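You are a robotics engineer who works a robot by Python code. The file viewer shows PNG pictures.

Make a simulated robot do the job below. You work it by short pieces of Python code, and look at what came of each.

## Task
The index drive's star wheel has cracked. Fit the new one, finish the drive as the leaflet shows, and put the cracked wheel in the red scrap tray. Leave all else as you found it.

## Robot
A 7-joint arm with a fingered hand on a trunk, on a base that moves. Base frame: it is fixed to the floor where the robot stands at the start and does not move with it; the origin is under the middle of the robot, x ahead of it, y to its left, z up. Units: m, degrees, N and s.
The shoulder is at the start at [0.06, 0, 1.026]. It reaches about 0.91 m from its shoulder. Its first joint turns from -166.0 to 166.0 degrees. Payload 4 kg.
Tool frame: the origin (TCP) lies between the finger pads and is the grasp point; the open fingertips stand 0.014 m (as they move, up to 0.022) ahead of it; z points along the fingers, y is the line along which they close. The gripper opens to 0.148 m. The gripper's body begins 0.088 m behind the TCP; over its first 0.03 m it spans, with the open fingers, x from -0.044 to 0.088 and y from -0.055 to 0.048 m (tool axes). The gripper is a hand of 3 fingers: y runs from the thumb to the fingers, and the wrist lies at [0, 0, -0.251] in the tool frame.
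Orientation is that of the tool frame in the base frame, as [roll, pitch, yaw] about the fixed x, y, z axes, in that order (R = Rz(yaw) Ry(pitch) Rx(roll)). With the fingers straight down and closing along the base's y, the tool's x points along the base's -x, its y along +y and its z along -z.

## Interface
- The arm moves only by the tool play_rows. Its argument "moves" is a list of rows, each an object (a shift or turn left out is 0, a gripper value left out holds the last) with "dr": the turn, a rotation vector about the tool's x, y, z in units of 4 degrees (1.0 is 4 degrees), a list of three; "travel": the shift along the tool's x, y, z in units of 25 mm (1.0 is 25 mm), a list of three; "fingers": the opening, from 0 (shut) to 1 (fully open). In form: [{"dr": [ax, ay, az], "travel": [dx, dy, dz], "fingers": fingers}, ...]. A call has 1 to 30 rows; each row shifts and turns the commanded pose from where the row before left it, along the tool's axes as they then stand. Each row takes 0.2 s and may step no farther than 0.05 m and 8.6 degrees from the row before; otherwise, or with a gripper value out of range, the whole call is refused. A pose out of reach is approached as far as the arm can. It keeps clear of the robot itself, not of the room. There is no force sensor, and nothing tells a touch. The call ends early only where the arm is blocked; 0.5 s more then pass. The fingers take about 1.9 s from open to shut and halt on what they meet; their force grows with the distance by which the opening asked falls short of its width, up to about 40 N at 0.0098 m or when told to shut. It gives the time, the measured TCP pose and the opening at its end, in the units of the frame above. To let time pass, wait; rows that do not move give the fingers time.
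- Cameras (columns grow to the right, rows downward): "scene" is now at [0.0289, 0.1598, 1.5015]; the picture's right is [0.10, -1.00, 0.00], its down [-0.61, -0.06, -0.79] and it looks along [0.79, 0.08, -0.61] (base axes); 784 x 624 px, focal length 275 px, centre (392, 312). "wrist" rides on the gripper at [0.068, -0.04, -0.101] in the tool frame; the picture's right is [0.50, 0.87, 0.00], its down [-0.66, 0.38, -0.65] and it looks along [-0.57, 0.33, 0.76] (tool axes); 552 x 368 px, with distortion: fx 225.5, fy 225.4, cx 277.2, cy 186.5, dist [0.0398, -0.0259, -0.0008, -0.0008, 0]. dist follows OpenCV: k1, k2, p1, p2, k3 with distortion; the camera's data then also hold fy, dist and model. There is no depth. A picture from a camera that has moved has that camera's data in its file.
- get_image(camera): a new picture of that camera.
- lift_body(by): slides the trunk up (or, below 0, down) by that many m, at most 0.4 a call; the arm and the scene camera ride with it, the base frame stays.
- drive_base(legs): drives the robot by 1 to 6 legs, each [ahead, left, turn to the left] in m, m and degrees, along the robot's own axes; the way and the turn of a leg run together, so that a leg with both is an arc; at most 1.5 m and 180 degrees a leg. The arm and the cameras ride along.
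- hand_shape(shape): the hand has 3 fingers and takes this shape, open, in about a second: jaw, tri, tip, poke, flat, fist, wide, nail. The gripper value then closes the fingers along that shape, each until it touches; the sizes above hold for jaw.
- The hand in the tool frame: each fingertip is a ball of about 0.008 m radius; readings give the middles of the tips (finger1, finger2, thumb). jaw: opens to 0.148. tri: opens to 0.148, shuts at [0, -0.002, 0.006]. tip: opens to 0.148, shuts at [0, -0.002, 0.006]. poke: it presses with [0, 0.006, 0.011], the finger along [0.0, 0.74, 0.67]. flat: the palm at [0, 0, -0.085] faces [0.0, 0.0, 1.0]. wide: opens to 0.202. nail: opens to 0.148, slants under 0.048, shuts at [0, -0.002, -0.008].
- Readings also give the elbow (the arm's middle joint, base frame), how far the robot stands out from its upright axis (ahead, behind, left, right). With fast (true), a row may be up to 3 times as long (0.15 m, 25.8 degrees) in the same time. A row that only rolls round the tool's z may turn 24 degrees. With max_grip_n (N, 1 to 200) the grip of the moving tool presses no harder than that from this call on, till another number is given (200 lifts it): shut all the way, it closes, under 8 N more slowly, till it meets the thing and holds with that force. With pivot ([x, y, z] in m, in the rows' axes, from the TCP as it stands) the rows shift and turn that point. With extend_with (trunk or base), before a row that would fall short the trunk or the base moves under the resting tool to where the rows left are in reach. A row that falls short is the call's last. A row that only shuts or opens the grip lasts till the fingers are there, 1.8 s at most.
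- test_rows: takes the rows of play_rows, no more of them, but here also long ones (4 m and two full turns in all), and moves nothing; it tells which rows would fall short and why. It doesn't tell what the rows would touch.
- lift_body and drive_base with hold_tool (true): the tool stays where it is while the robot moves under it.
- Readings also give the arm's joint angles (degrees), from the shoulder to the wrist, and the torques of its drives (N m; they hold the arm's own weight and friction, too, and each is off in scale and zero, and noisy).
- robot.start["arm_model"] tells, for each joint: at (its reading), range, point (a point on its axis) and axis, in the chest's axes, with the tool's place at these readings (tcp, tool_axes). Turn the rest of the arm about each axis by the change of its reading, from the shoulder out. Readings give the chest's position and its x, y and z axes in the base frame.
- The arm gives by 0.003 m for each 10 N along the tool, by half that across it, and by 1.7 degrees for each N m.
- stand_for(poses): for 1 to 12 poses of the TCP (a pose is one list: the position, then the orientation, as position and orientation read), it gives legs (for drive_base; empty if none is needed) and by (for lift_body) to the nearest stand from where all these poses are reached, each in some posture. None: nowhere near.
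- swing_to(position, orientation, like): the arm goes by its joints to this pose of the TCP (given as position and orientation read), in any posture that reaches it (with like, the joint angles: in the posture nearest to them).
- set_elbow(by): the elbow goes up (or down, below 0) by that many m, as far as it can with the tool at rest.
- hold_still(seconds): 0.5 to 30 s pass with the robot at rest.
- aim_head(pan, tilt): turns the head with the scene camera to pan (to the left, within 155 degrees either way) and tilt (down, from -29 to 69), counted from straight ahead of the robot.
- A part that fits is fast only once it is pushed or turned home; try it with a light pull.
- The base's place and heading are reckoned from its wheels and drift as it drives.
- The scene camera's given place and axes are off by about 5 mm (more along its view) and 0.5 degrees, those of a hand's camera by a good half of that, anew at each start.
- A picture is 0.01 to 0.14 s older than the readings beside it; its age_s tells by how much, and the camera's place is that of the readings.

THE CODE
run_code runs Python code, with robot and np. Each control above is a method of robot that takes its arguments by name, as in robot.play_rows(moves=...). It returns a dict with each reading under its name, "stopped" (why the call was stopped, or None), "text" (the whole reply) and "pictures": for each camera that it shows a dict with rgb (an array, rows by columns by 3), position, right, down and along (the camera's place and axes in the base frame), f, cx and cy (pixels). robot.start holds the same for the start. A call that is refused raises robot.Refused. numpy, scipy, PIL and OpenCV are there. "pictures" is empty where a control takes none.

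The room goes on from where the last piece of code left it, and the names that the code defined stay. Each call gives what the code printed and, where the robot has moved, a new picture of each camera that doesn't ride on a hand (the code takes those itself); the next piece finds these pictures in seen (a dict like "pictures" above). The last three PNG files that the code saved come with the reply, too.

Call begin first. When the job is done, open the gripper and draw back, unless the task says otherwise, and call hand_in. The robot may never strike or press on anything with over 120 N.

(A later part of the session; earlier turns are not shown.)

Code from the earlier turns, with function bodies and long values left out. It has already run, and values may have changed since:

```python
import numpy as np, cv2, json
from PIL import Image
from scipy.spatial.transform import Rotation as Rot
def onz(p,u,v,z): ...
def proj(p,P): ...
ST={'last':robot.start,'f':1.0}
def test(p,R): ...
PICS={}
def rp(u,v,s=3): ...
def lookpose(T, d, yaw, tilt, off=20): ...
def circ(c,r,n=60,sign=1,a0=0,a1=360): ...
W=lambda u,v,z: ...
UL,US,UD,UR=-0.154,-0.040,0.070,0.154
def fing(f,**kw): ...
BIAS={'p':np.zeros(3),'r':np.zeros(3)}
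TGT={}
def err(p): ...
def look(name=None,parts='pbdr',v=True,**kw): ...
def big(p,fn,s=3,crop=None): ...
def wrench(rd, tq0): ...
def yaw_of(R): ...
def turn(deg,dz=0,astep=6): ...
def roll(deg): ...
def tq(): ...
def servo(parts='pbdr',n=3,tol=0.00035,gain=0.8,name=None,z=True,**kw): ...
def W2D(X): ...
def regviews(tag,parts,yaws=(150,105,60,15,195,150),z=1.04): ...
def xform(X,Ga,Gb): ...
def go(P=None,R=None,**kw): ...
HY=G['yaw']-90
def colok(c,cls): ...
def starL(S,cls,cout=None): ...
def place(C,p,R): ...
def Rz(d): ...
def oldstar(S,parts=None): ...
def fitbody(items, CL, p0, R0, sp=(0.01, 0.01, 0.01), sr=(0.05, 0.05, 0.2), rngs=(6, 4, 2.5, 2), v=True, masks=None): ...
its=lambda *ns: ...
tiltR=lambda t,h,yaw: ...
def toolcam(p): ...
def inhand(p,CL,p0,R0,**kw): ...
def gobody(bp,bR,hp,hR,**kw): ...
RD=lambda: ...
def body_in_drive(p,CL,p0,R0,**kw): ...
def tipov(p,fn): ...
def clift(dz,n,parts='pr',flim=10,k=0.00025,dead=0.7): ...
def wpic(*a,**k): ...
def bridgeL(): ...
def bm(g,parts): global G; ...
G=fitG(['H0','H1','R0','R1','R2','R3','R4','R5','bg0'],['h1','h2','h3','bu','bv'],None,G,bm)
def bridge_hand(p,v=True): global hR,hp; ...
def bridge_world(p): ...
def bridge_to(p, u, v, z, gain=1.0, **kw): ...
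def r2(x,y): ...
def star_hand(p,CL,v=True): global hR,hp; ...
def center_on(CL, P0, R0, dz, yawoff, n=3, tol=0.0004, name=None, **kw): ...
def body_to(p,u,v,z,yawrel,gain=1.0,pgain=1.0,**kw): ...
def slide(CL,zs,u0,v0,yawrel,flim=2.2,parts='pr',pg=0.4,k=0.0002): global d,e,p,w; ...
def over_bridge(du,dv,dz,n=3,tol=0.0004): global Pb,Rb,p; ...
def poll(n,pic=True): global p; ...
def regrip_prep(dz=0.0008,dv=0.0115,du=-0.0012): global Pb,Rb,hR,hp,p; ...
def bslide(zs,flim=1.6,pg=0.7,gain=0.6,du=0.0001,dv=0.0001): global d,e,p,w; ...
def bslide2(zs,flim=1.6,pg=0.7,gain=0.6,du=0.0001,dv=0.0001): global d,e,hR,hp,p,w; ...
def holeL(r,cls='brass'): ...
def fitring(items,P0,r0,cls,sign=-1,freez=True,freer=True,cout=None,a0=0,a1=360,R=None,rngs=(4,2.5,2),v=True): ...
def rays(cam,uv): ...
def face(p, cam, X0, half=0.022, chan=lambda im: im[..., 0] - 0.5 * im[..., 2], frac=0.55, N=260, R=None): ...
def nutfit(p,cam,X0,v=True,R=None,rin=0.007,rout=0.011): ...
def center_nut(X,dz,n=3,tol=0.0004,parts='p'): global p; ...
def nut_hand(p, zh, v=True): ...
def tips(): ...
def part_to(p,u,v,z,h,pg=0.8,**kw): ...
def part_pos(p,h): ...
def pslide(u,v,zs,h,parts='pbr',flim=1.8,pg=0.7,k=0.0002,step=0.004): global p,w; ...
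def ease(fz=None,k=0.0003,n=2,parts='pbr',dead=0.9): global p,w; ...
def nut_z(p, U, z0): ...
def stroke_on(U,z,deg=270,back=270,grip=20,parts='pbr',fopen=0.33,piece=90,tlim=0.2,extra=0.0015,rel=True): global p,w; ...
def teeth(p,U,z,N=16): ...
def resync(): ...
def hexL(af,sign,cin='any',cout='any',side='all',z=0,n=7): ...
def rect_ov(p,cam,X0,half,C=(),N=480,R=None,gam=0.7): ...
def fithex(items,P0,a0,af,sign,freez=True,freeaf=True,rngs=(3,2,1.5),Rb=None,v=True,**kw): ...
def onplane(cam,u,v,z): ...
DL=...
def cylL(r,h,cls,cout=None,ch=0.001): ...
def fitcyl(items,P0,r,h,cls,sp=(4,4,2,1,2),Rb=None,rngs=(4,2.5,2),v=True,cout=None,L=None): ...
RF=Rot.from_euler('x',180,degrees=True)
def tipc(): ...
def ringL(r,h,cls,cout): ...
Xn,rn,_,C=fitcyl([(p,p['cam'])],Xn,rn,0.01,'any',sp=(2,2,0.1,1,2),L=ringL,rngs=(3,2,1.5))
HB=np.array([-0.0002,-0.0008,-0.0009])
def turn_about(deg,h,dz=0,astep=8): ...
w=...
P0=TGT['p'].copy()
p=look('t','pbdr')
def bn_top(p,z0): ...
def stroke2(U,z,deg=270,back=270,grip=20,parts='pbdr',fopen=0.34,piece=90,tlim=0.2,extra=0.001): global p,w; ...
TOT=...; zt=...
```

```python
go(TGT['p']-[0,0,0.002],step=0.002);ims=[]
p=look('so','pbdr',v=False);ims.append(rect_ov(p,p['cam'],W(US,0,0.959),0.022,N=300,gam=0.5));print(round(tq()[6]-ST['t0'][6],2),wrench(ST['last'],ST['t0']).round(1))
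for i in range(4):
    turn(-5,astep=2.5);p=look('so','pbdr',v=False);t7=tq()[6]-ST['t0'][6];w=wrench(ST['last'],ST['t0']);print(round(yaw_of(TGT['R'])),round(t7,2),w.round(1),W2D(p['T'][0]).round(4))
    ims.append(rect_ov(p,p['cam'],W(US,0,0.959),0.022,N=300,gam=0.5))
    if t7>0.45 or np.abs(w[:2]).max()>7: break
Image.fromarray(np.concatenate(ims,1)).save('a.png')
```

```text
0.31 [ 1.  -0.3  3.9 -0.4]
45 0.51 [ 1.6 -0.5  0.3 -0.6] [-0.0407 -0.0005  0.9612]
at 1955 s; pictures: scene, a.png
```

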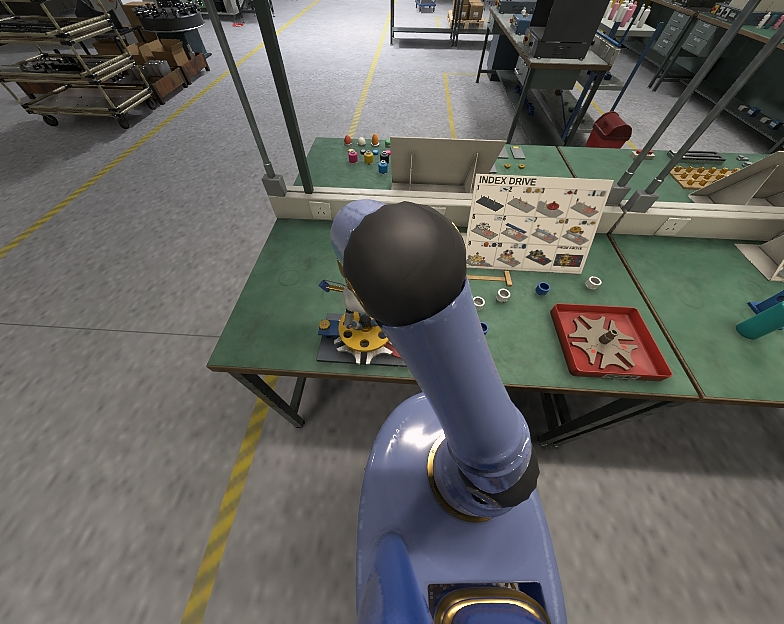

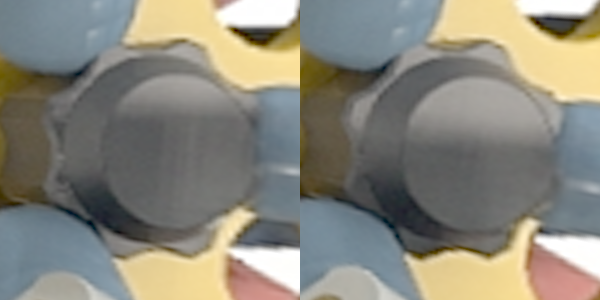

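```python
turn(4,astep=2);fing(0.34,max_grip_n=15);p=look('bn_rel','pbdr');print(bn_top(p,0.9635))
go(TGT['p']+[0,0,0.05],step=0.012);p=look('bn_rel2','pbdr');e,er=err(p);BIAS['p']+=e;BIAS['r']+=er*0.5;resync()
fing(0.45)
go([*W(US,0,0)[:2],1.02],130,astep=8);p=look('pre_cups','pbdr');big(p,'a.png',2)
Pd,Rd=body_in_drive(p,DL,W(US,0,0.9303),RD(),sp=(0.002,0.002,0.002),sr=(0.01,0.01,0.05))
go([0.728,0.370,1.0],130,step=0.03);go([0.728,0.370,0.93],step=0.025);p=look('cA1','p');pa=p;big(p,'b.png',3)
q=PICS['bn3'];big(q,'c.png',8,crop=(170,200,280,340))
```

```text
look n 210 err mm [-0.14  0.24  1.77] deg [-0.14 -0.16  0.2 ] w 0.0505 tq [-0.33, -12.72, -1.44, -5.16, 0.02, 0.0, -0.02]
0.9642058238207287
look n 233 err mm [-0.06  0.07  1.85] deg [-0.15 -0.16  0.22] w 0.0506 tq [-0.06, -11.22, -1.31, -5.6, 0.02, -0.05, 0.0]
look n 178 err mm [ 0.35  0.15 -0.45] deg [ 0.04 -0.08 -0.11] w 0.0665 tq [-0.17, -11.69, -0.52, -5.97, -0.02, 0.02, 0.03]
  body uvz [-0.0398 -0.      0.9304] rpy [-0.01 -0.19  2.63] n 118
look n 34 err mm [ 0.1  -0.03  0.51] deg [ 0.16 -0.02 -0.11] w 0.0665 tq [-0.34, -17.04, -1.51, -5.32, -0.03, 0.02, -0.01]
at 1967 s; pictures: scene, a.png, b.png, c.png
```

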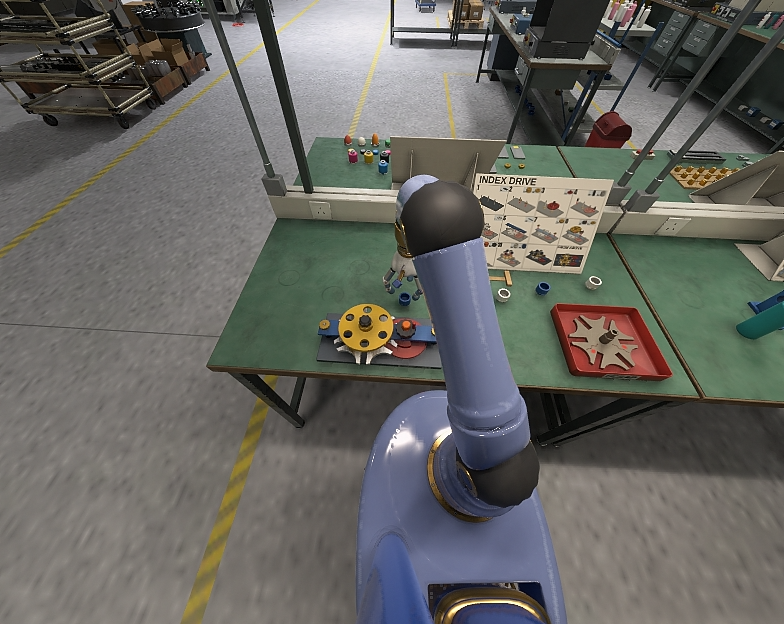

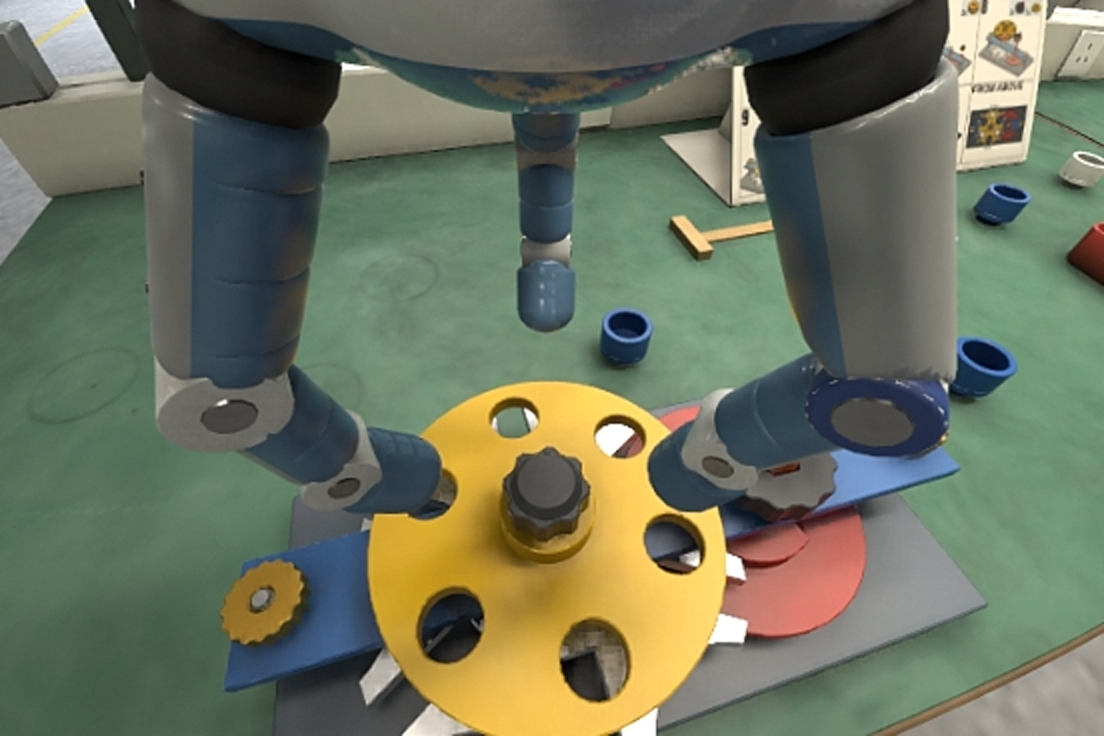

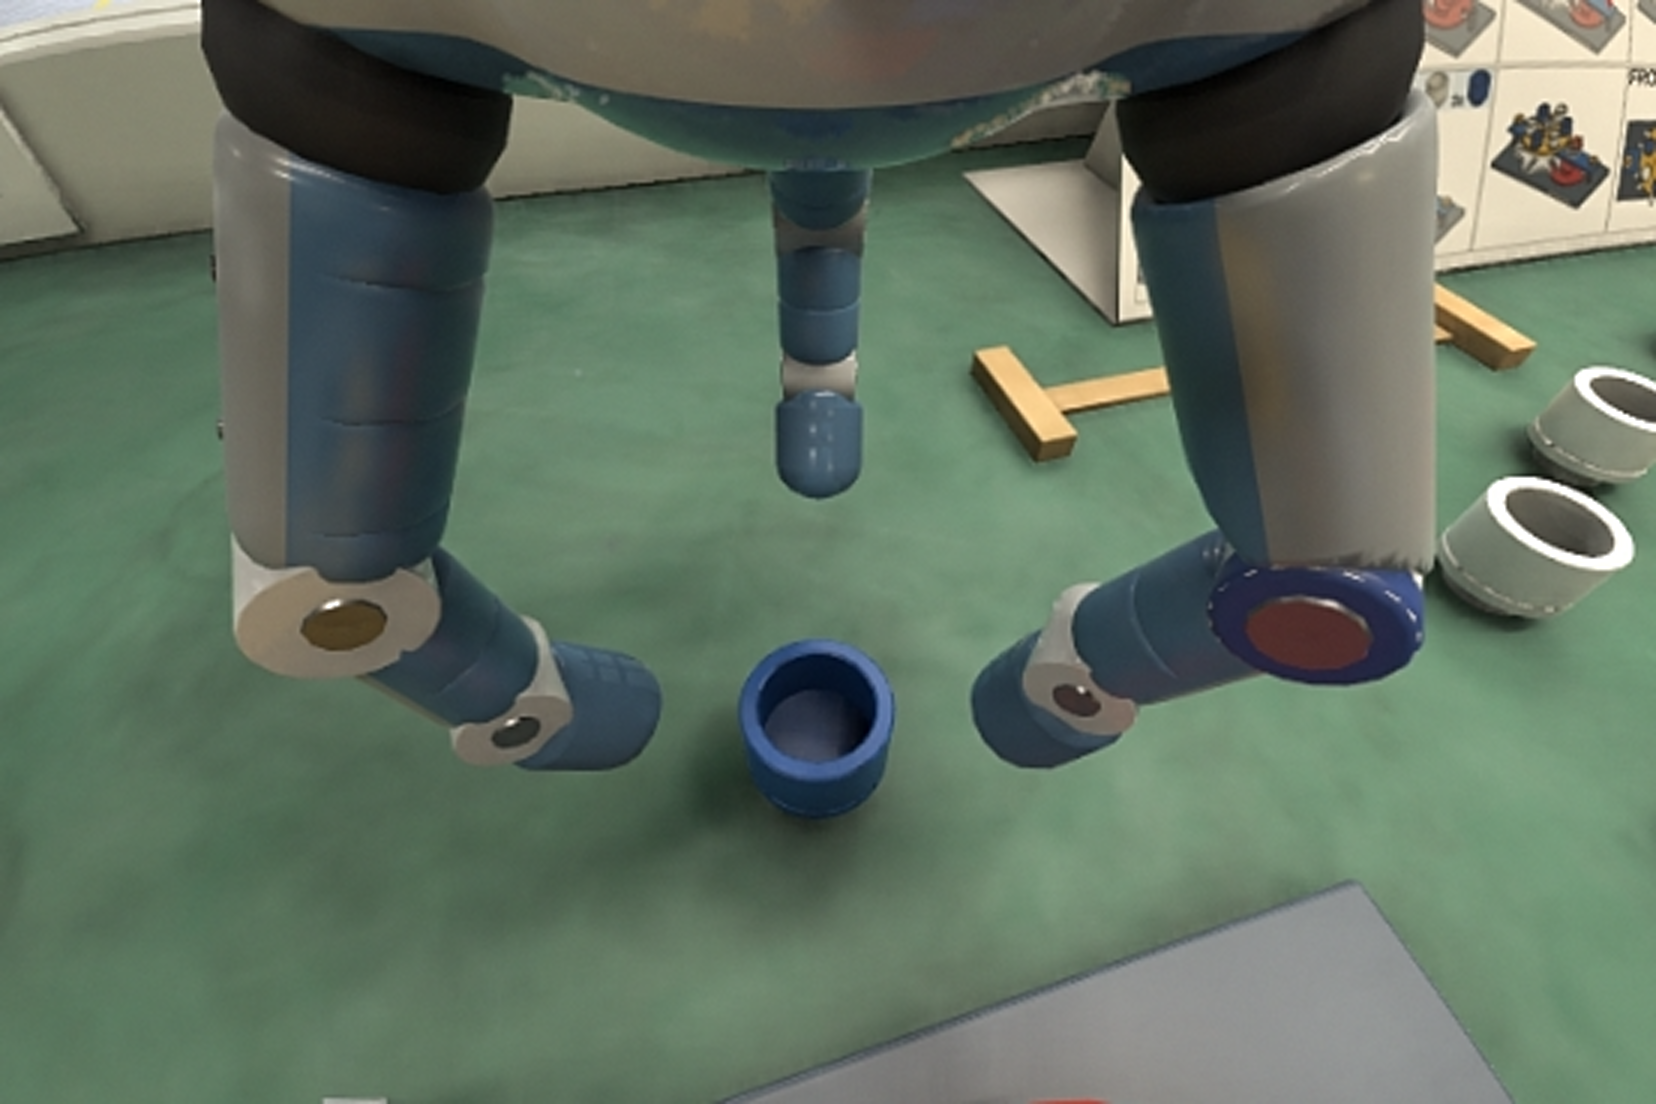

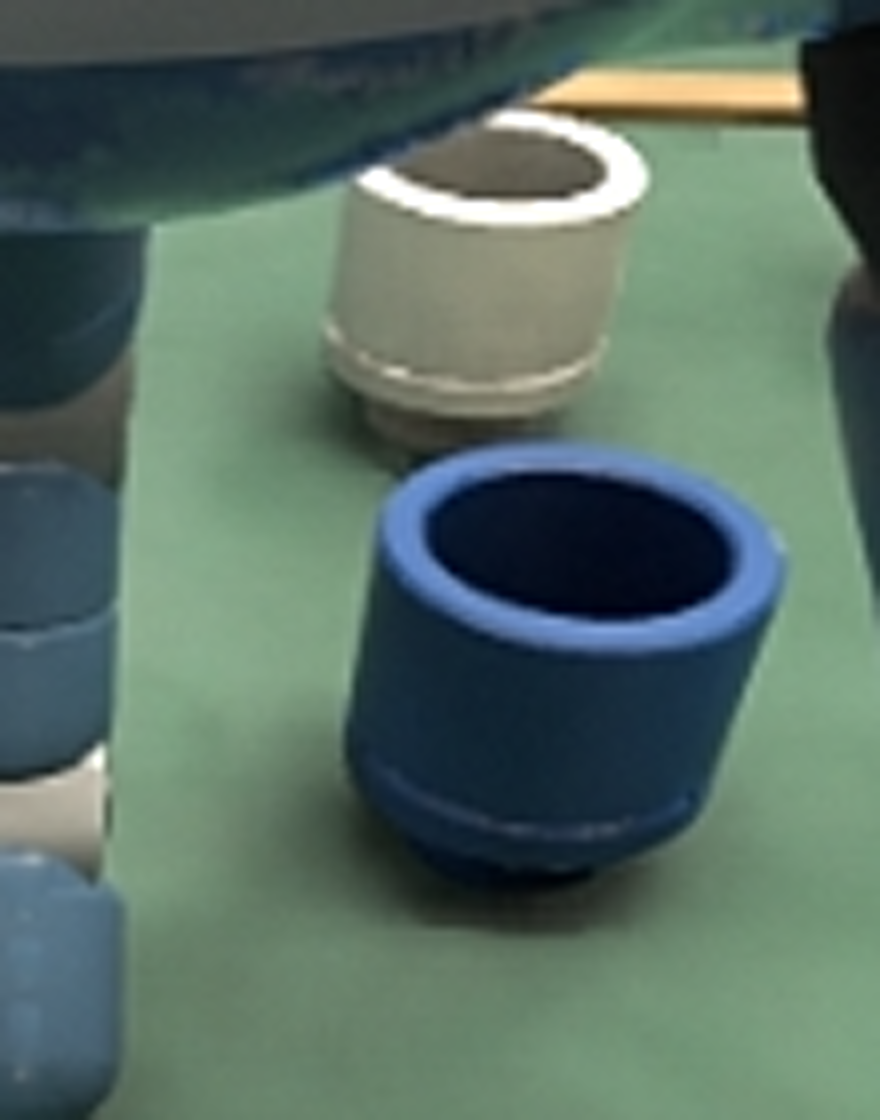

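```python
def cupL(ro,h,cls=None,cout=None,ri=None):
    ri=CUP['ri'] if ri is None else ri
    return [(*circ([0,0,-0.0004],ro,48,1),'any','any','far'),(*circ([0,0,-0.0002],ri,48,-1),'any','any','all'),(*circ([0,0,-h],ro+0.0003,48,1,),'any','any','near')]
CUP={'ri':0.0135}
Xc=onz(pa['cam'],*rp(817,708),0.881);print(Xc)
go(TGT['p']+np.r_[(Xc-p['T'][0])[:2],-0.03],step=0.012);p=look('cA2','p');pb=p
Xc,ri,_,C=fitcyl([(pa,pa['cam']),(pb,pb['cam'])],Xc,0.0135,0.01,'any',sp=(3,3,3,1,2),L=ringL,rngs=(3,2,1.5));CUP['ri']=ri
Xc,ro,hc,C=fitcyl([(pa,pa['cam']),(pb,pb['cam'])],Xc,0.0175,0.024,'any',sp=(3,3,1,1,2),L=cupL,rngs=(3,2,1.5))
ims=[]
for q in (pa,pb):
    X1,r1,h1,C=fitcyl([(q,q['cam'])],Xc,ro,hc,'any',sp=(3,3,0.1,1,2),L=cupL,rngs=(3,2,1.5))
    im=cv2.resize(q['rgb'],None,fx=8,fy=8,interpolation=cv2.INTER_CUBIC)
    for c in C:
        for u,v in proj(q['cam'],c[0]): cv2.circle(im,(int((u+0.5)*8),int((v+0.5)*8)),1,(0,255,0),-1)
    u,v=proj(q['cam'],X1[None])[0];ims.append(im[int(v*8)-400:int(v*8)+280,int(u*8)-300:int(u*8)+300][::-1,::-1])
Image.fromarray(np.concatenate(ims,1)).save('a.png')
```

```text
[0.7283 0.3705 0.881 ]
look n 28 err mm [-0.2   0.3  -0.38] deg [ 0.12  0.   -0.18] w 0.0665 tq [-0.05, -17.33, -1.41, -5.16, -0.07, 0.0, -0.02]
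   cyl [728.19 370.28 882.54  14.56  10.  ] n 96 med 0.17
   cyl [728.23 370.34 882.78  18.64  23.5 ] n 183 med 0.18
   cyl [728.29 370.46 882.78  18.72  23.31] n 93 med 0.16
   cyl [728.16 370.21 882.79  18.73  22.  ] n 93 med 0.17
at 1968 s; pictures: scene, a.png
```

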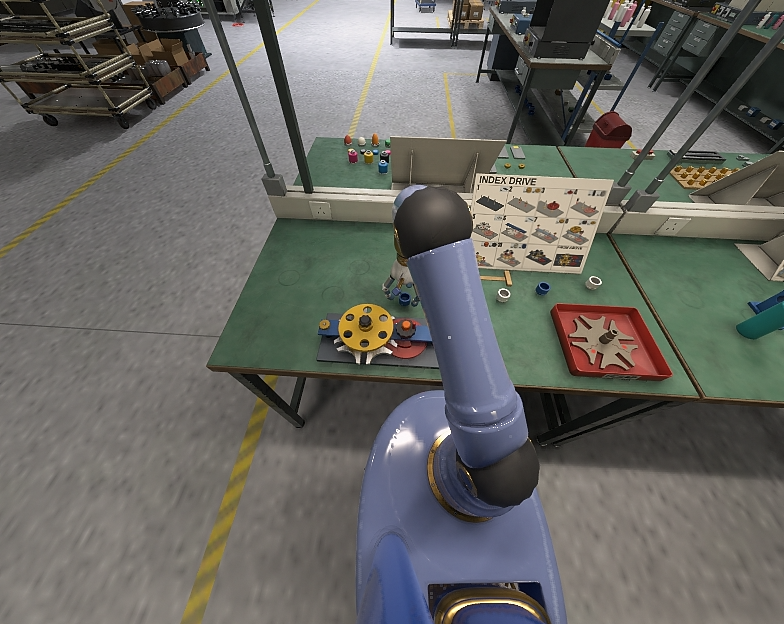

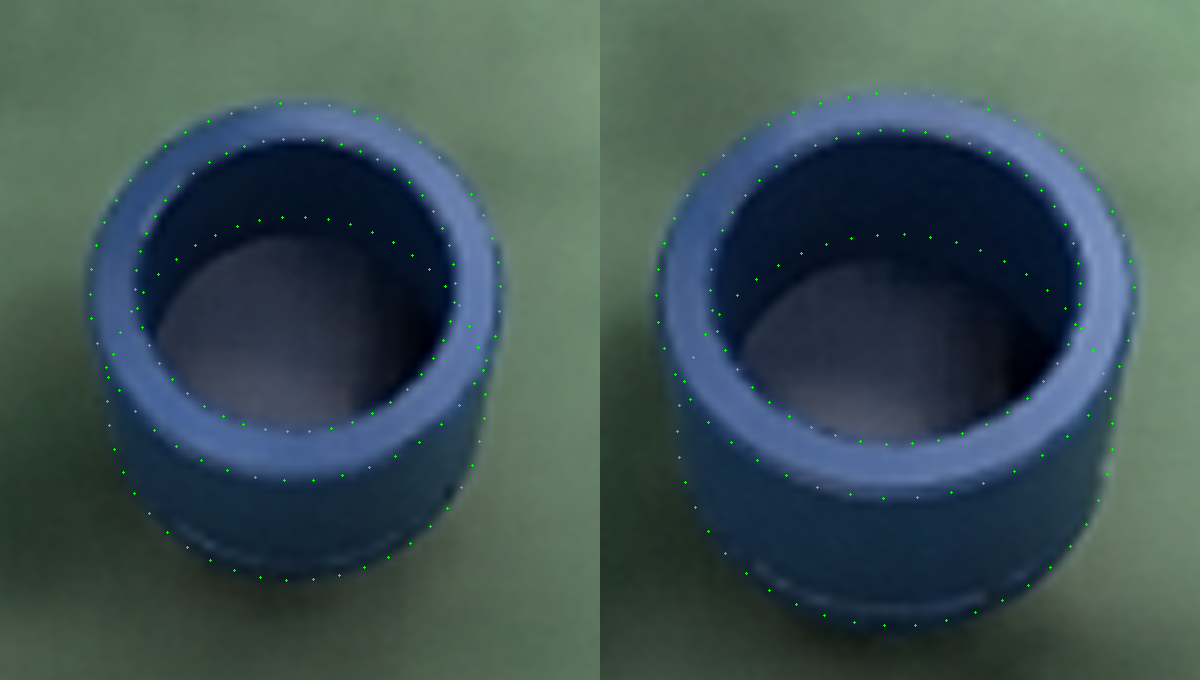

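```python
CUP.update(ro=0.0187,h=0.0232,zt=0.8827);G['ha']=2.6
YC=HY+32.6+180
def cup_fit(p,X,sz=0.3,v=False):
    X,_,_,C=fitcyl([(p,p['cam'])],X,CUP['ro'],CUP['h'],'any',sp=(4,4,sz,0.15,1),L=cupL,rngs=(4,2.5,1.5),v=v);return X
def cup_hand(p,h,v=True):
    CLc=cupL(CUP['ro'],CUP['h'])
    P,R=fitbody([(p,toolcam(p))],CLc,h,RF,sp=(0.003,0.003,0.0007),sr=(0.03,0.03,0.001),rngs=(4,2.5,1.5),v=False)
    if v: print('   cup in hand',(P*1e3).round(2),'tilt',np.degrees((R*RF.inv()).as_rotvec()).round(1),'n',sum(len(o[1]) for o in ST['fobs'][0]),'tips',tipc(),'w',ST['last']['grip_width'])
    return P,R
def cup_pick(name,xy,yaw=None,zt=1.01):
    global p,HC
    yaw=YC if yaw is None else yaw
    fing(0.42,max_grip_n=15)
    go([*xy,zt],yaw,step=0.04,astep=8);go([*xy,0.925],step=0.025);p=look(name+'1','p',v=False)
    X=np.array([*xy,CUP['zt']]);X=cup_fit(p,X);X=cup_fit(p,X,v=True)
    if np.linalg.norm(X[:2]-xy)>0.006: print('cup not where expected');big(p,'a.png',3);return False
    go(TGT['p']+X+[0,0,0.018]-p['T'][0],step=0.012);p=look(name+'2','p',v=False);X=cup_fit(p,X);ST['t0']=tq()
    for i in range(2):
        e=X+[0,0,0.0005]-p['T'][0]
        if i and np.abs(e).max()<0.0007: break
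        go(TGT['p']+e*(0.8 if i else 1),step=0.006);p=look(name+'3','p',v=False);X=cup_fit(p,X)
    print('   at grip, rel',((X-p['T'][0])*1e3).round(2),wrench(ST['last'],ST['t0']).round(1))
    fing(0,max_grip_n=15);p=look(name+'4','p',v=False);HC=np.array([0,0,p['T'][0][2]-X[2]]);HC,R=cup_hand(p,HC)
    go(TGT['p']+[0,0,0.015],step=0.005);p=look(name+'5','p',v=False);HC,R=cup_hand(p,HC);big(p,'a.png',2)
    go([*TGT['p'][:2],zt],step=0.025);return True
def hole_uv(a): 
    t=np.radians(a+G['ha']);return G['du']+G['hR']*np.cos(t),G['dv']+G['hR']*np.sin(t)
def dial_update(p,gain=1.0):
    P,R=body_in_drive(p,DL,W(G['du'],G['dv'],0.9303),RD()*Rot.from_euler('z',G['ha'],degrees=True),sp=(0.0006,0.0006,0.0003),sr=(0.003,0.003,0.04))
    d=W2D(P);a=(RD().inv()*R).as_euler('xyz',degrees=True)[2]
    if sum(len(o[1]) for o in ST['fobs'][0])>40:
        G['ha']+=gain*(a-G['ha']);G['du']+=0.5*gain*(d[0]-G['du']);G['dv']+=0.5*gain*(d[1]-G['dv'])
def cup_hover(name,a,zt=1.01):
    global p,HC
    u,v=hole_uv(a);go(W(u,v,zt),YC,step=0.035,astep=8);go(W(u,v,0.985),step=0.012)
    p=look(name+'6','pbr',v=False);dial_update(p);u,v=hole_uv(a)
    part_to(p,u,v,0.975,HC,pg=1.0,step=0.006);p=look(name+'7','pbr',v=False);dial_update(p,0.6);HC,R=cup_hand(p,HC);ST['t0']=tq()
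    print('   hole',np.round(hole_uv(a),4),'cup',part_pos(p,HC).round(4));big(p,'b.png',3)
if cup_pick('cA',np.array([0.7282,0.3703])): cup_hover('cA',-90)
```

```text
cyl [729.53 370.05 882.72  18.7   22.83] n 94 med 0.19
   at grip, rel [-0.28 -0.09 -0.34] [-0.1 -0.   0.3 -0. ]
   cup in hand [ 1.06 -0.37 -0.24] tilt [-0.7 -0.4 -0. ] n 86 tips [ 0.76 -0.75] w 0.0347
   cup in hand [ 0.98 -0.51 -0.45] tilt [-0.4 -0.  -0. ] n 88 tips [ 0.68 -0.71] w 0.0346
  body uvz [-0.0394 -0.0004  0.9308] rpy [ 0.11 -0.1   2.51] n 63
  body uvz [-0.0392  0.0003  0.9302] rpy [0.01 0.02 2.66] n 73
   cup in hand [ 1.26 -0.55 -1.14] tilt [0.2 0.3 0. ] n 92 tips [0.66 0.18] w 0.035
   hole [-0.037  -0.0538] cup [-0.0371 -0.053   0.9741]
at 1986 s; pictures: scene, a.png, b.png
```

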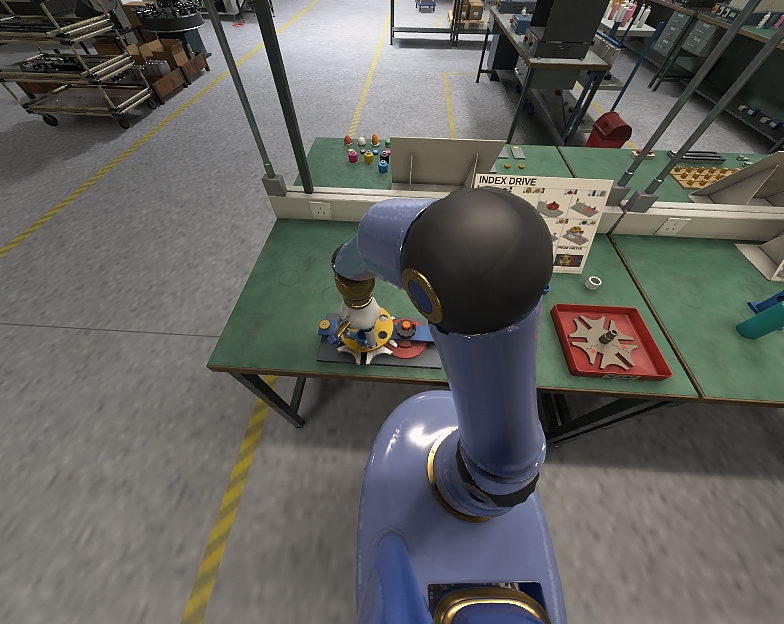

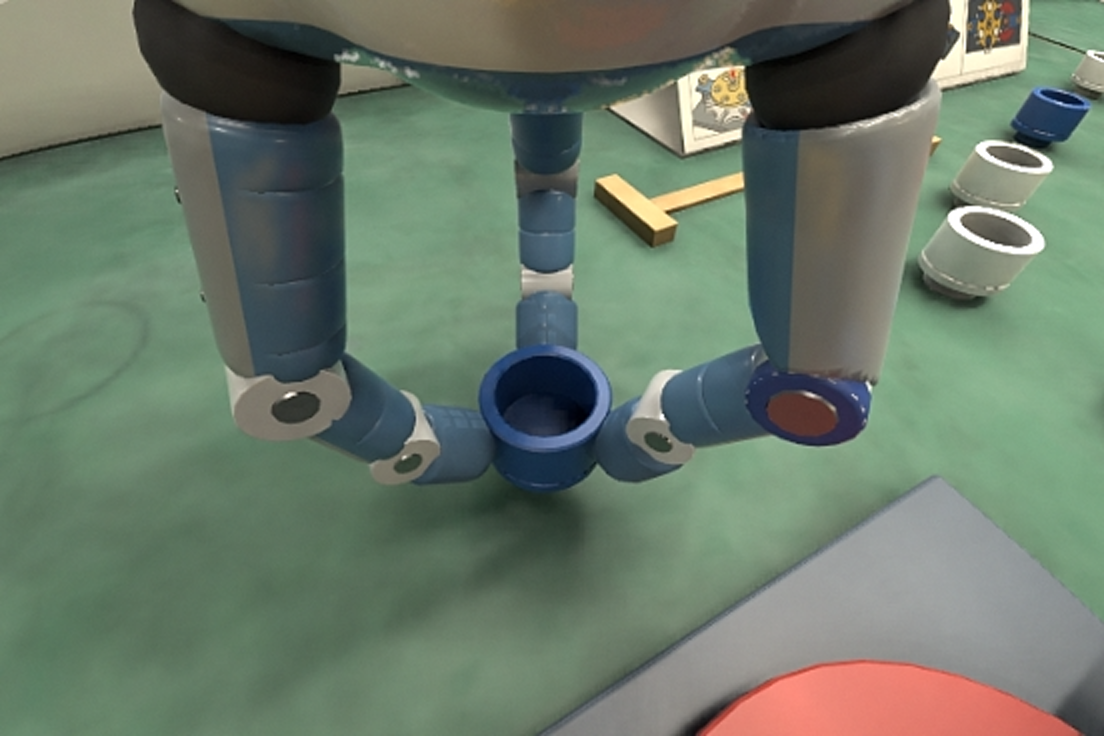

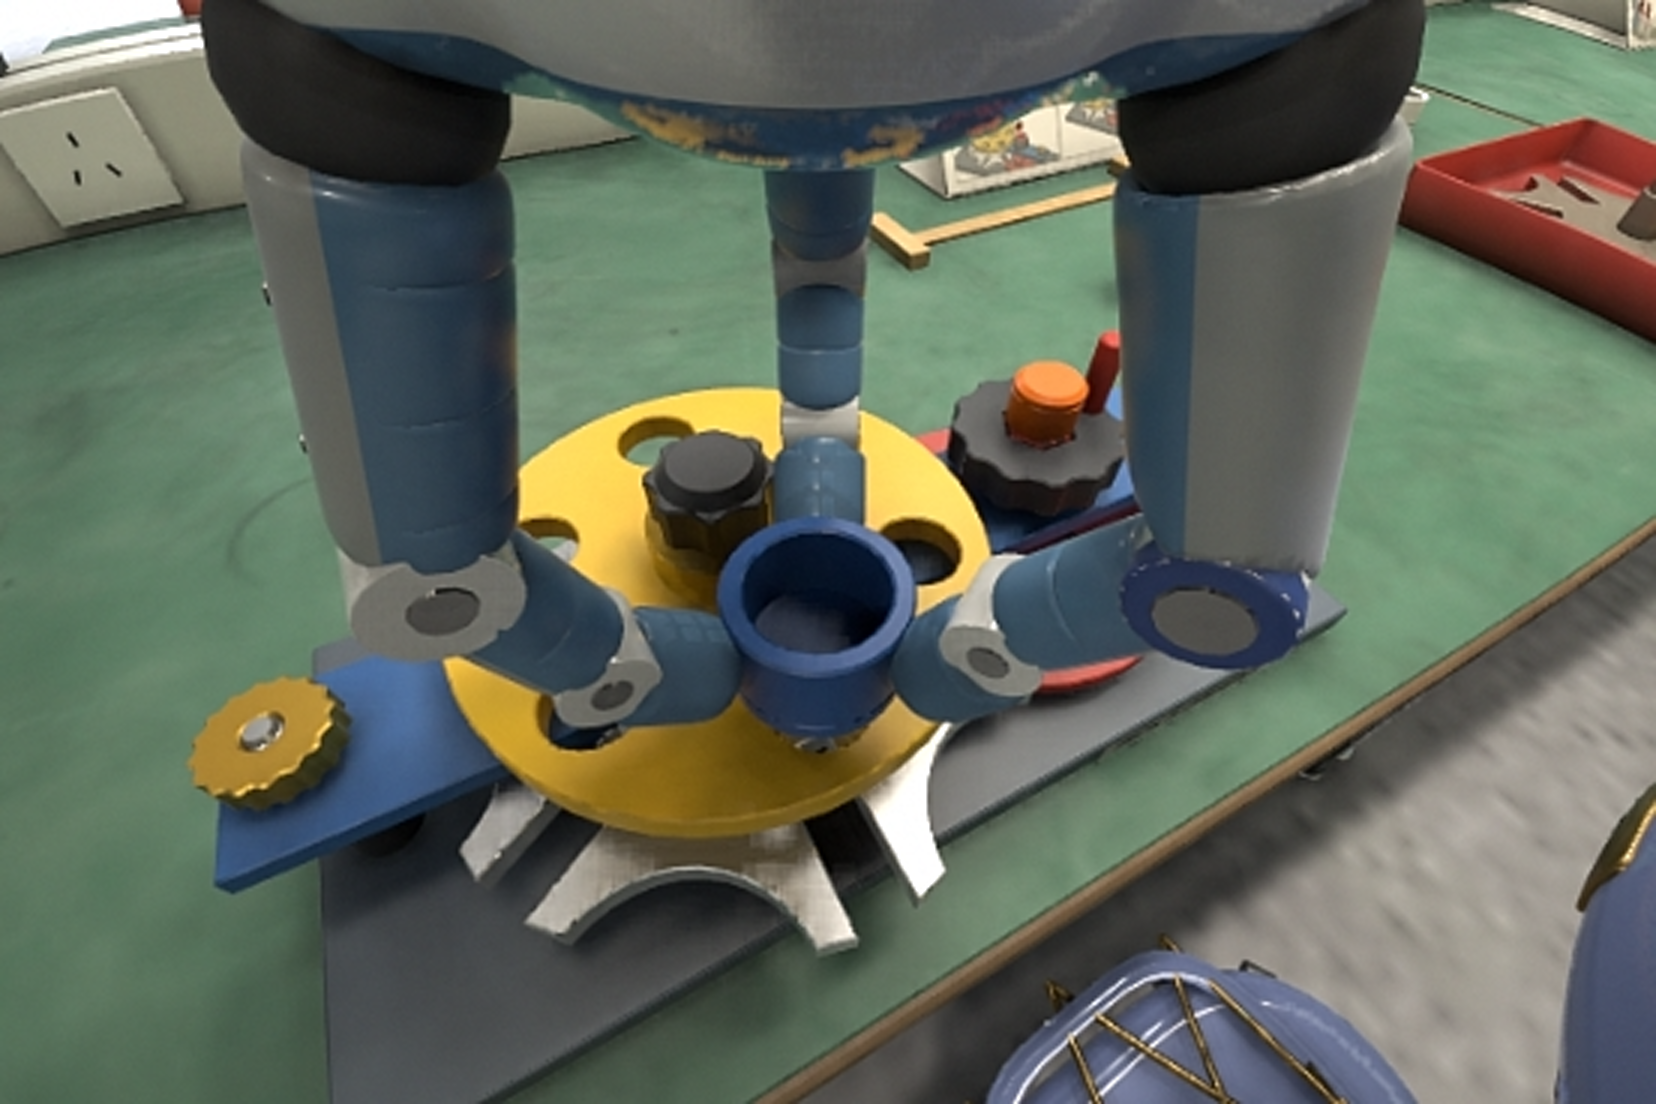

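```python
def cup_hand(p,h,v=True,sz=0.00008):
    CLc=cupL(CUP['ro'],CUP['h'])
    P,R=fitbody([(p,toolcam(p))],CLc,h,RF,sp=(0.003,0.003,sz),sr=(0.03,0.03,0.001),rngs=(4,2.5,1.5),v=False)
    if v: print('   cup in hand',(P*1e3).round(2),'tilt',np.degrees((R*RF.inv()).as_rotvec()).round(1),'n',sum(len(o[1]) for o in ST['fobs'][0]),'tips',tipc(),'w',ST['last']['grip_width'])
    return P,R
HC[2]=-0.0003;HC,R=cup_hand(p,HC)
def cup_insert(a):
    global p
    u,v=hole_uv(a)
    ok=pslide(u,v,[0.969,0.966,0.9645,0.963,0.9615],HC,parts='pbdr',pg=0.7)
    if not ok: return False
    for z in [0.959,0.9565,0.955,0.954,0.953,0.952]:
        ok=pslide(u,v,[z],HC,parts='pbdr',pg=0.0,flim=2.2);ease(None,n=1,parts='pbdr')
        if not ok: break
    return True
cup_insert(-90);cup_hand(p,HC);big(p,'b.png',3)
```

```text
cup in hand [ 0.76 -0.36 -0.33] tilt [0.2 0.1 0. ] n 92 tips [0.66 0.18] w 0.035
  part uvz [-0.0373 -0.054   0.9693] F [-0.1  -0.05 -0.05  0.02] w 0.035 nobs 102
  part uvz [-0.0374 -0.0539  0.9657] F [-0.06  0.01  0.64  0.01] w 0.035 nobs 101
  part uvz [-0.0375 -0.0538  0.9644] F [-0.06  0.11  0.01  0.04] w 0.035 nobs 98
  part uvz [-0.0365 -0.0537  0.9631] F [-0.06 -0.02 -0.2   0.02] w 0.035 nobs 97
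  part uvz [-0.0374 -0.0537  0.9619] F [-0.15 -0.09 -0.38  0.02] w 0.035 nobs 103
  part uvz [-0.0375 -0.0536  0.9587] F [-0.03 -0.13 -0.06 -0.  ] w 0.035 nobs 99
  part uvz [-0.0369 -0.0535  0.9566] F [-0.18 -0.23  0.08  0.02] w 0.0347 nobs 104
  part uvz [-0.0372 -0.0535  0.9554] F [-0.15 -0.07 -1.07  0.03] w 0.0347 nobs 106
  part uvz [-0.0371 -0.0537  0.9545] F [ 0.04 -0.13 -2.56  0.03] w 0.0356 nobs 101
contact
   cup in hand [ 0.88 -0.43 -0.38] tilt [ 0.4 -0.9  0. ] n 90 tips [ 0.79 -0.77] w 0.0356
at 1995 s; pictures: scene, b.png
```

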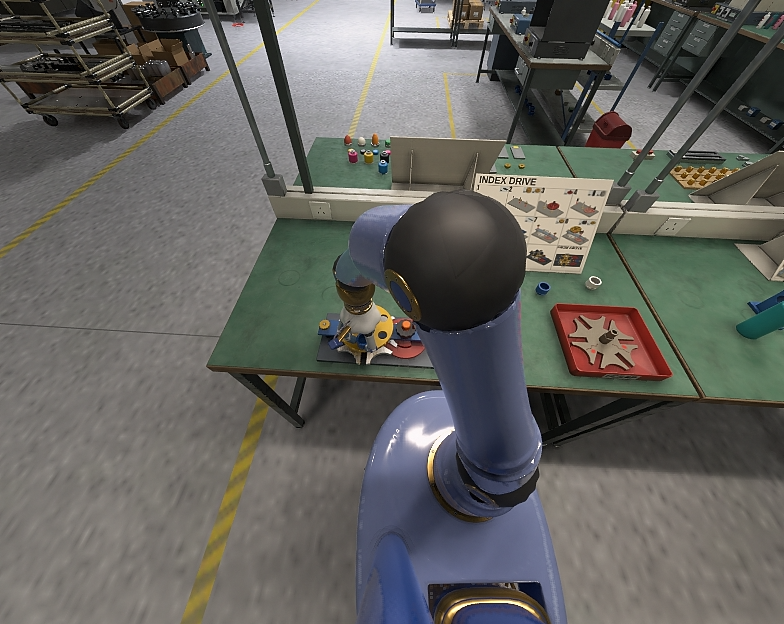

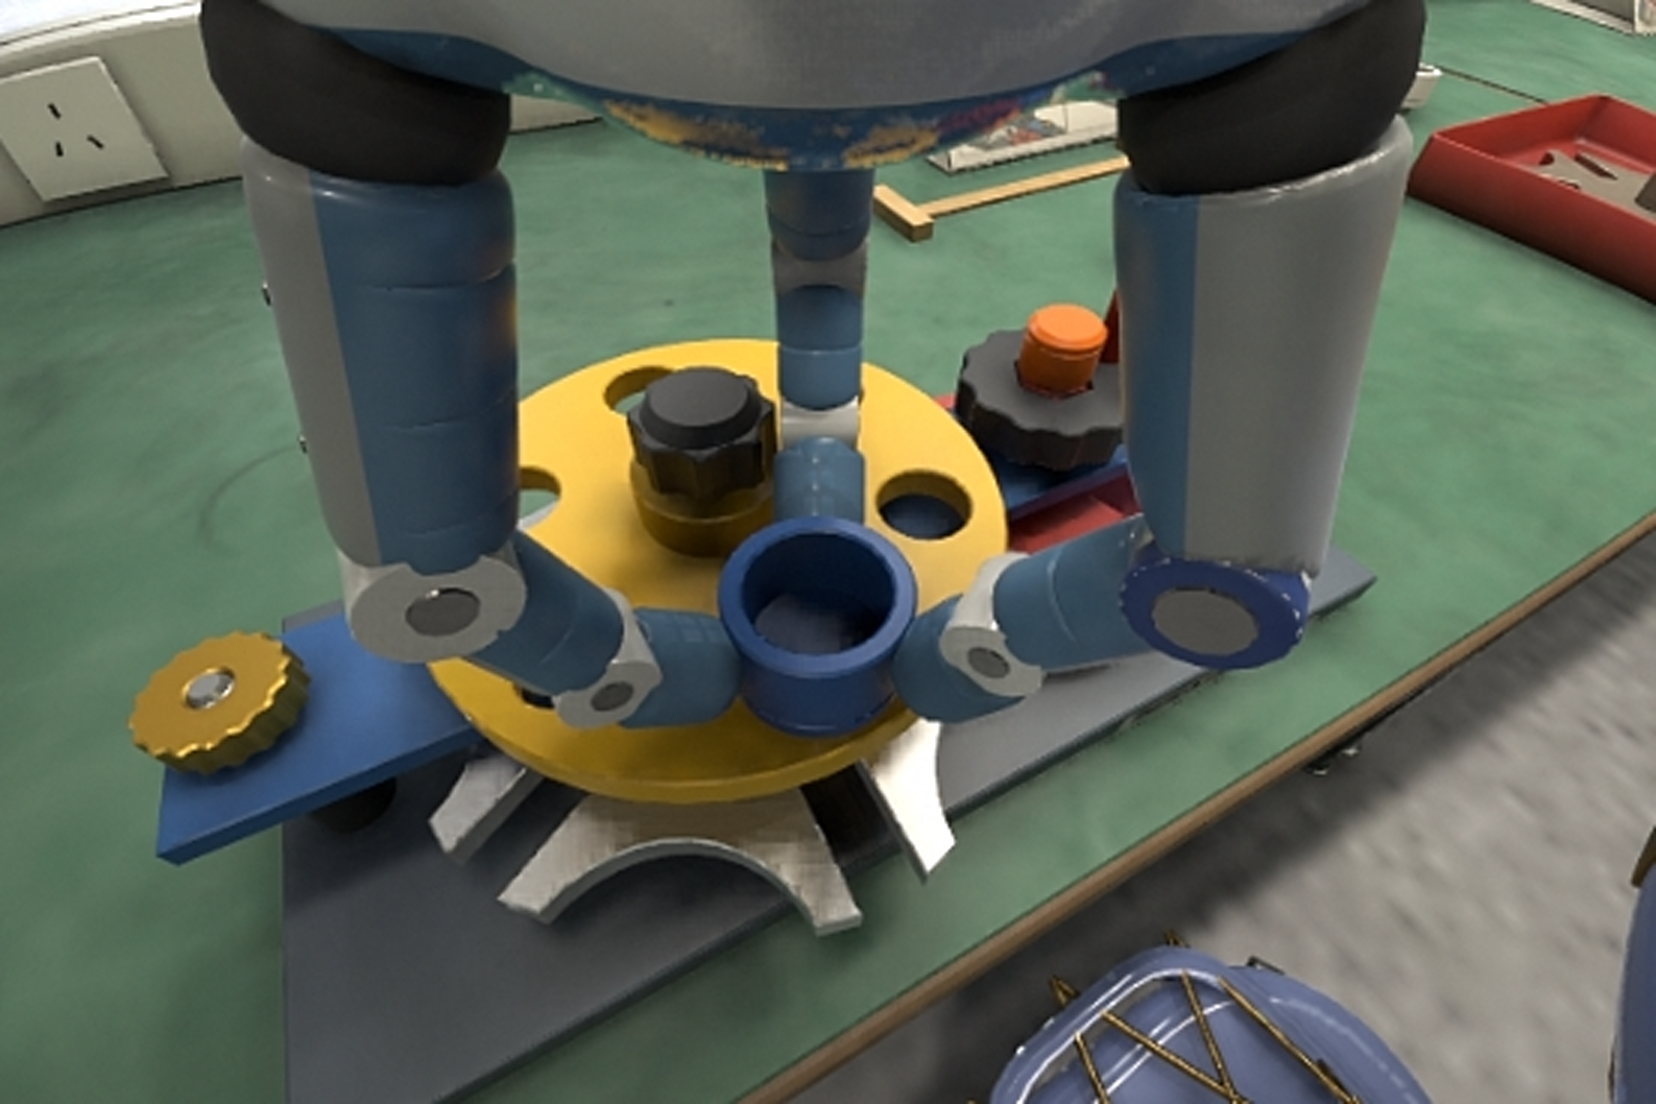

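```python
def cup_top(p,a,z0=0.955):
    u,v=hole_uv(a);X,_,_,C=fitcyl([(p,p['cam'])],W(u,v,z0),CUP['ro'],CUP['h'],'any',sp=(0.3,0.3,3,0.1,0.5),L=cupL,rngs=(3,2,1.5),v=False);return W2D(X).round(4)
P0=TGT['p'].copy()
for i in range(10):
    go(TGT['p']-[0,0,0.0009],step=0.002);p=look('cp','pbr',v=False);w=wrench(ST['last'],ST['t0'])
    print(round((TGT['p'][2]-P0[2])*1e3,1),'TCP',W2D(p['T'][0]).round(4),'F',w.round(1),'cup top',cup_top(p,-90))
    if w[2]<-13: break
go([*TGT['p'][:2],P0[2]],step=0.002)
for i in range(9):
    p=look('cp','pbr',v=False);w=wrench(ST['last'],ST['t0']);ct=cup_top(p,-90)
    print(round((TGT['p'][2]-P0[2])*1e3,1),'TCP',W2D(p['T'][0]).round(4),'F',w.round(1),'cup top',ct)
    if w[2]>3 or ct[2]>0.9572: break
    go(TGT['p']+[0,0,0.0008],step=0.002)
```

```text
-0.9 TCP [-0.037  -0.0528  0.9536] F [ 0.1 -0.2 -2.4  0. ] cup top [-0.0376 -0.0539  0.9547]
-1.8 TCP [-0.0369 -0.0533  0.9531] F [-0.1 -0.3 -3.4 -0. ] cup top [-0.0375 -0.0543  0.9541]
-2.7 TCP [-0.0371 -0.0533  0.9526] F [-0.1  0.  -5.5  0. ] cup top [-0.0376 -0.0542  0.9536]
-3.6 TCP [-0.0372 -0.0533  0.9525] F [-0.1 -0.  -6.4  0. ] cup top [-0.0377 -0.0542  0.9535]
-4.5 TCP [-0.0372 -0.0537  0.9522] F [-0.1 -0.5 -8.7  0. ] cup top [-0.0375 -0.0544  0.9533]
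-5.4 TCP [-0.0367 -0.054   0.9522] F [  0.   -1.4 -11.5   0.1] cup top [-0.0372 -0.0545  0.9535]
-6.3 TCP [-0.0373 -0.0535  0.9513] F [  0.6  -1.7 -12.7   0.1] cup top [-0.0378 -0.0541  0.953 ]
-7.2 TCP [-0.037  -0.0536  0.9509] F [  0.3  -2.  -14.8   0.1] cup top [-0.0377 -0.0542  0.9529]
0.0 TCP [-0.0366 -0.0535  0.9538] F [ 0.  -0.  -2.6  0. ] cup top [-0.0374 -0.0539  0.9547]
0.8 TCP [-0.0367 -0.0534  0.9541] F [-0.2 -0.1 -1.7  0. ] cup top [-0.0374 -0.0538  0.9548]
1.6 TCP [-0.0368 -0.0529  0.9546] F [-0.6 -0.  -0.3  0. ] cup top [-0.0376 -0.0534  0.9555]
2.4 TCP [-0.0369 -0.0531  0.9555] F [-0.4 -0.2 -0.1  0. ] cup top [-0.0377 -0.0534  0.9562]
3.2 TCP [-0.037  -0.0533  0.9563] F [-0.3 -0.1  0.3  0. ] cup top [-0.0378 -0.0536  0.9568]
4.0 TCP [-0.0371 -0.0542  0.9571] F [-0.4  0.  -0.1  0. ] cup top [-0.0376 -0.054   0.9571]
4.8 TCP [-0.0366 -0.0543  0.9582] F [-0.2 -0.1 -0.1  0. ] cup top [-0.0376 -0.0543  0.958 ]
at 2010 s; pictures: scene
```

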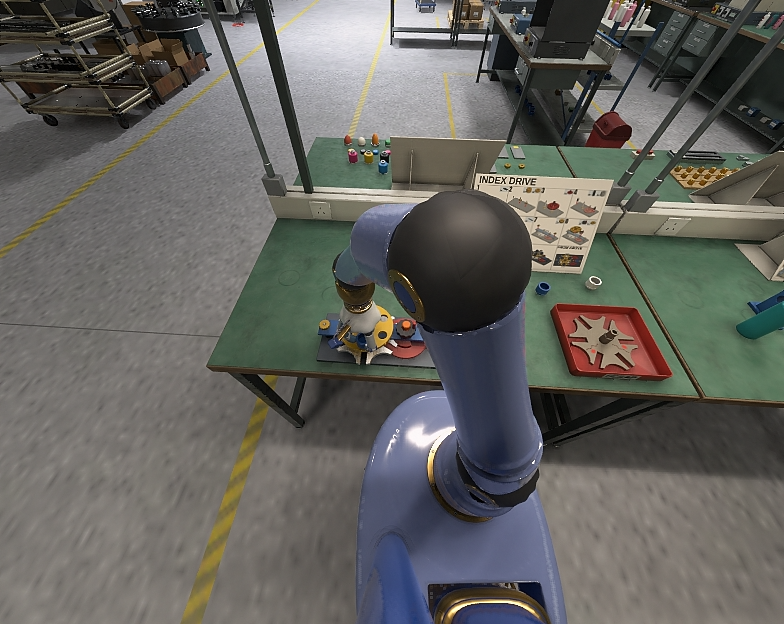

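```python
go([*TGT['p'][:2],P0[2]+0.0008],step=0.002);p=look('cp','pbr',v=False);print(wrench(ST['last'],ST['t0']).round(1),cup_top(p,-90))
def cup_release(a,name):
    global p
    fing(0.285);p=look(name+'8','pbr',v=False);print('   released',wrench(ST['last'],ST['t0']).round(1),cup_top(p,a),ST['last']['grip_width'])
    go(TGT['p']+[0,0,0.022],step=0.005);go(TGT['p']+[0,0,0.03],step=0.015);p=look(name+'9','pbr',v=False);e,er=err(p);BIAS['p']+=e;BIAS['r']+=er*0.5;resync()
    dial_update(p);print('   seated',cup_top(p,a));big(p,'b.png',2)
cup_release(-90,'cA')
u,v=hole_uv(-90);T_=W(u,v,0.935)
for hd,tl in [(-60,60),(-80,65),(-50,55)]:
    P,R=lookpose(T_,0.15,hd,tl,-25);tp=P+R.apply(np.array(ST['last']['fingertips']));print(hd,tl,P.round(3),tp.round(3).tolist(),test(P,R)[:60])
```

```text
[ 0.1 -0.5 -2.5  0. ] [-0.0371 -0.054   0.956 ]
   released [-0.1 -0.2 -0.4  0. ] [-0.0371 -0.054   0.956 ] 0.0423
  body uvz [-0.0398  0.0003  0.9306] rpy [ 0.06 -0.02  2.08] n 81
   seated [-0.0379 -0.054   0.9563]
-60 60 [0.508 0.54  0.902] [[0.522, 0.565, 0.897], [0.523, 0.516, 0.893], [0.478, 0.54, 0.897]] every row is in reach
fingertips at the last pose, as now be
-80 65 [0.529 0.544 0.896] [[0.551, 0.562, 0.89], [0.534, 0.515, 0.89], [0.501, 0.554, 0.891]] every row is in reach
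fingertips at the last pose, as now be
-50 55 [0.498 0.536 0.907] [[0.507, 0.563, 0.904], [0.516, 0.515, 0.896], [0.468, 0.531, 0.904]] every row is in reach
fingertips at the last pose, as now be
at 2016 s; pictures: scene, b.png
```

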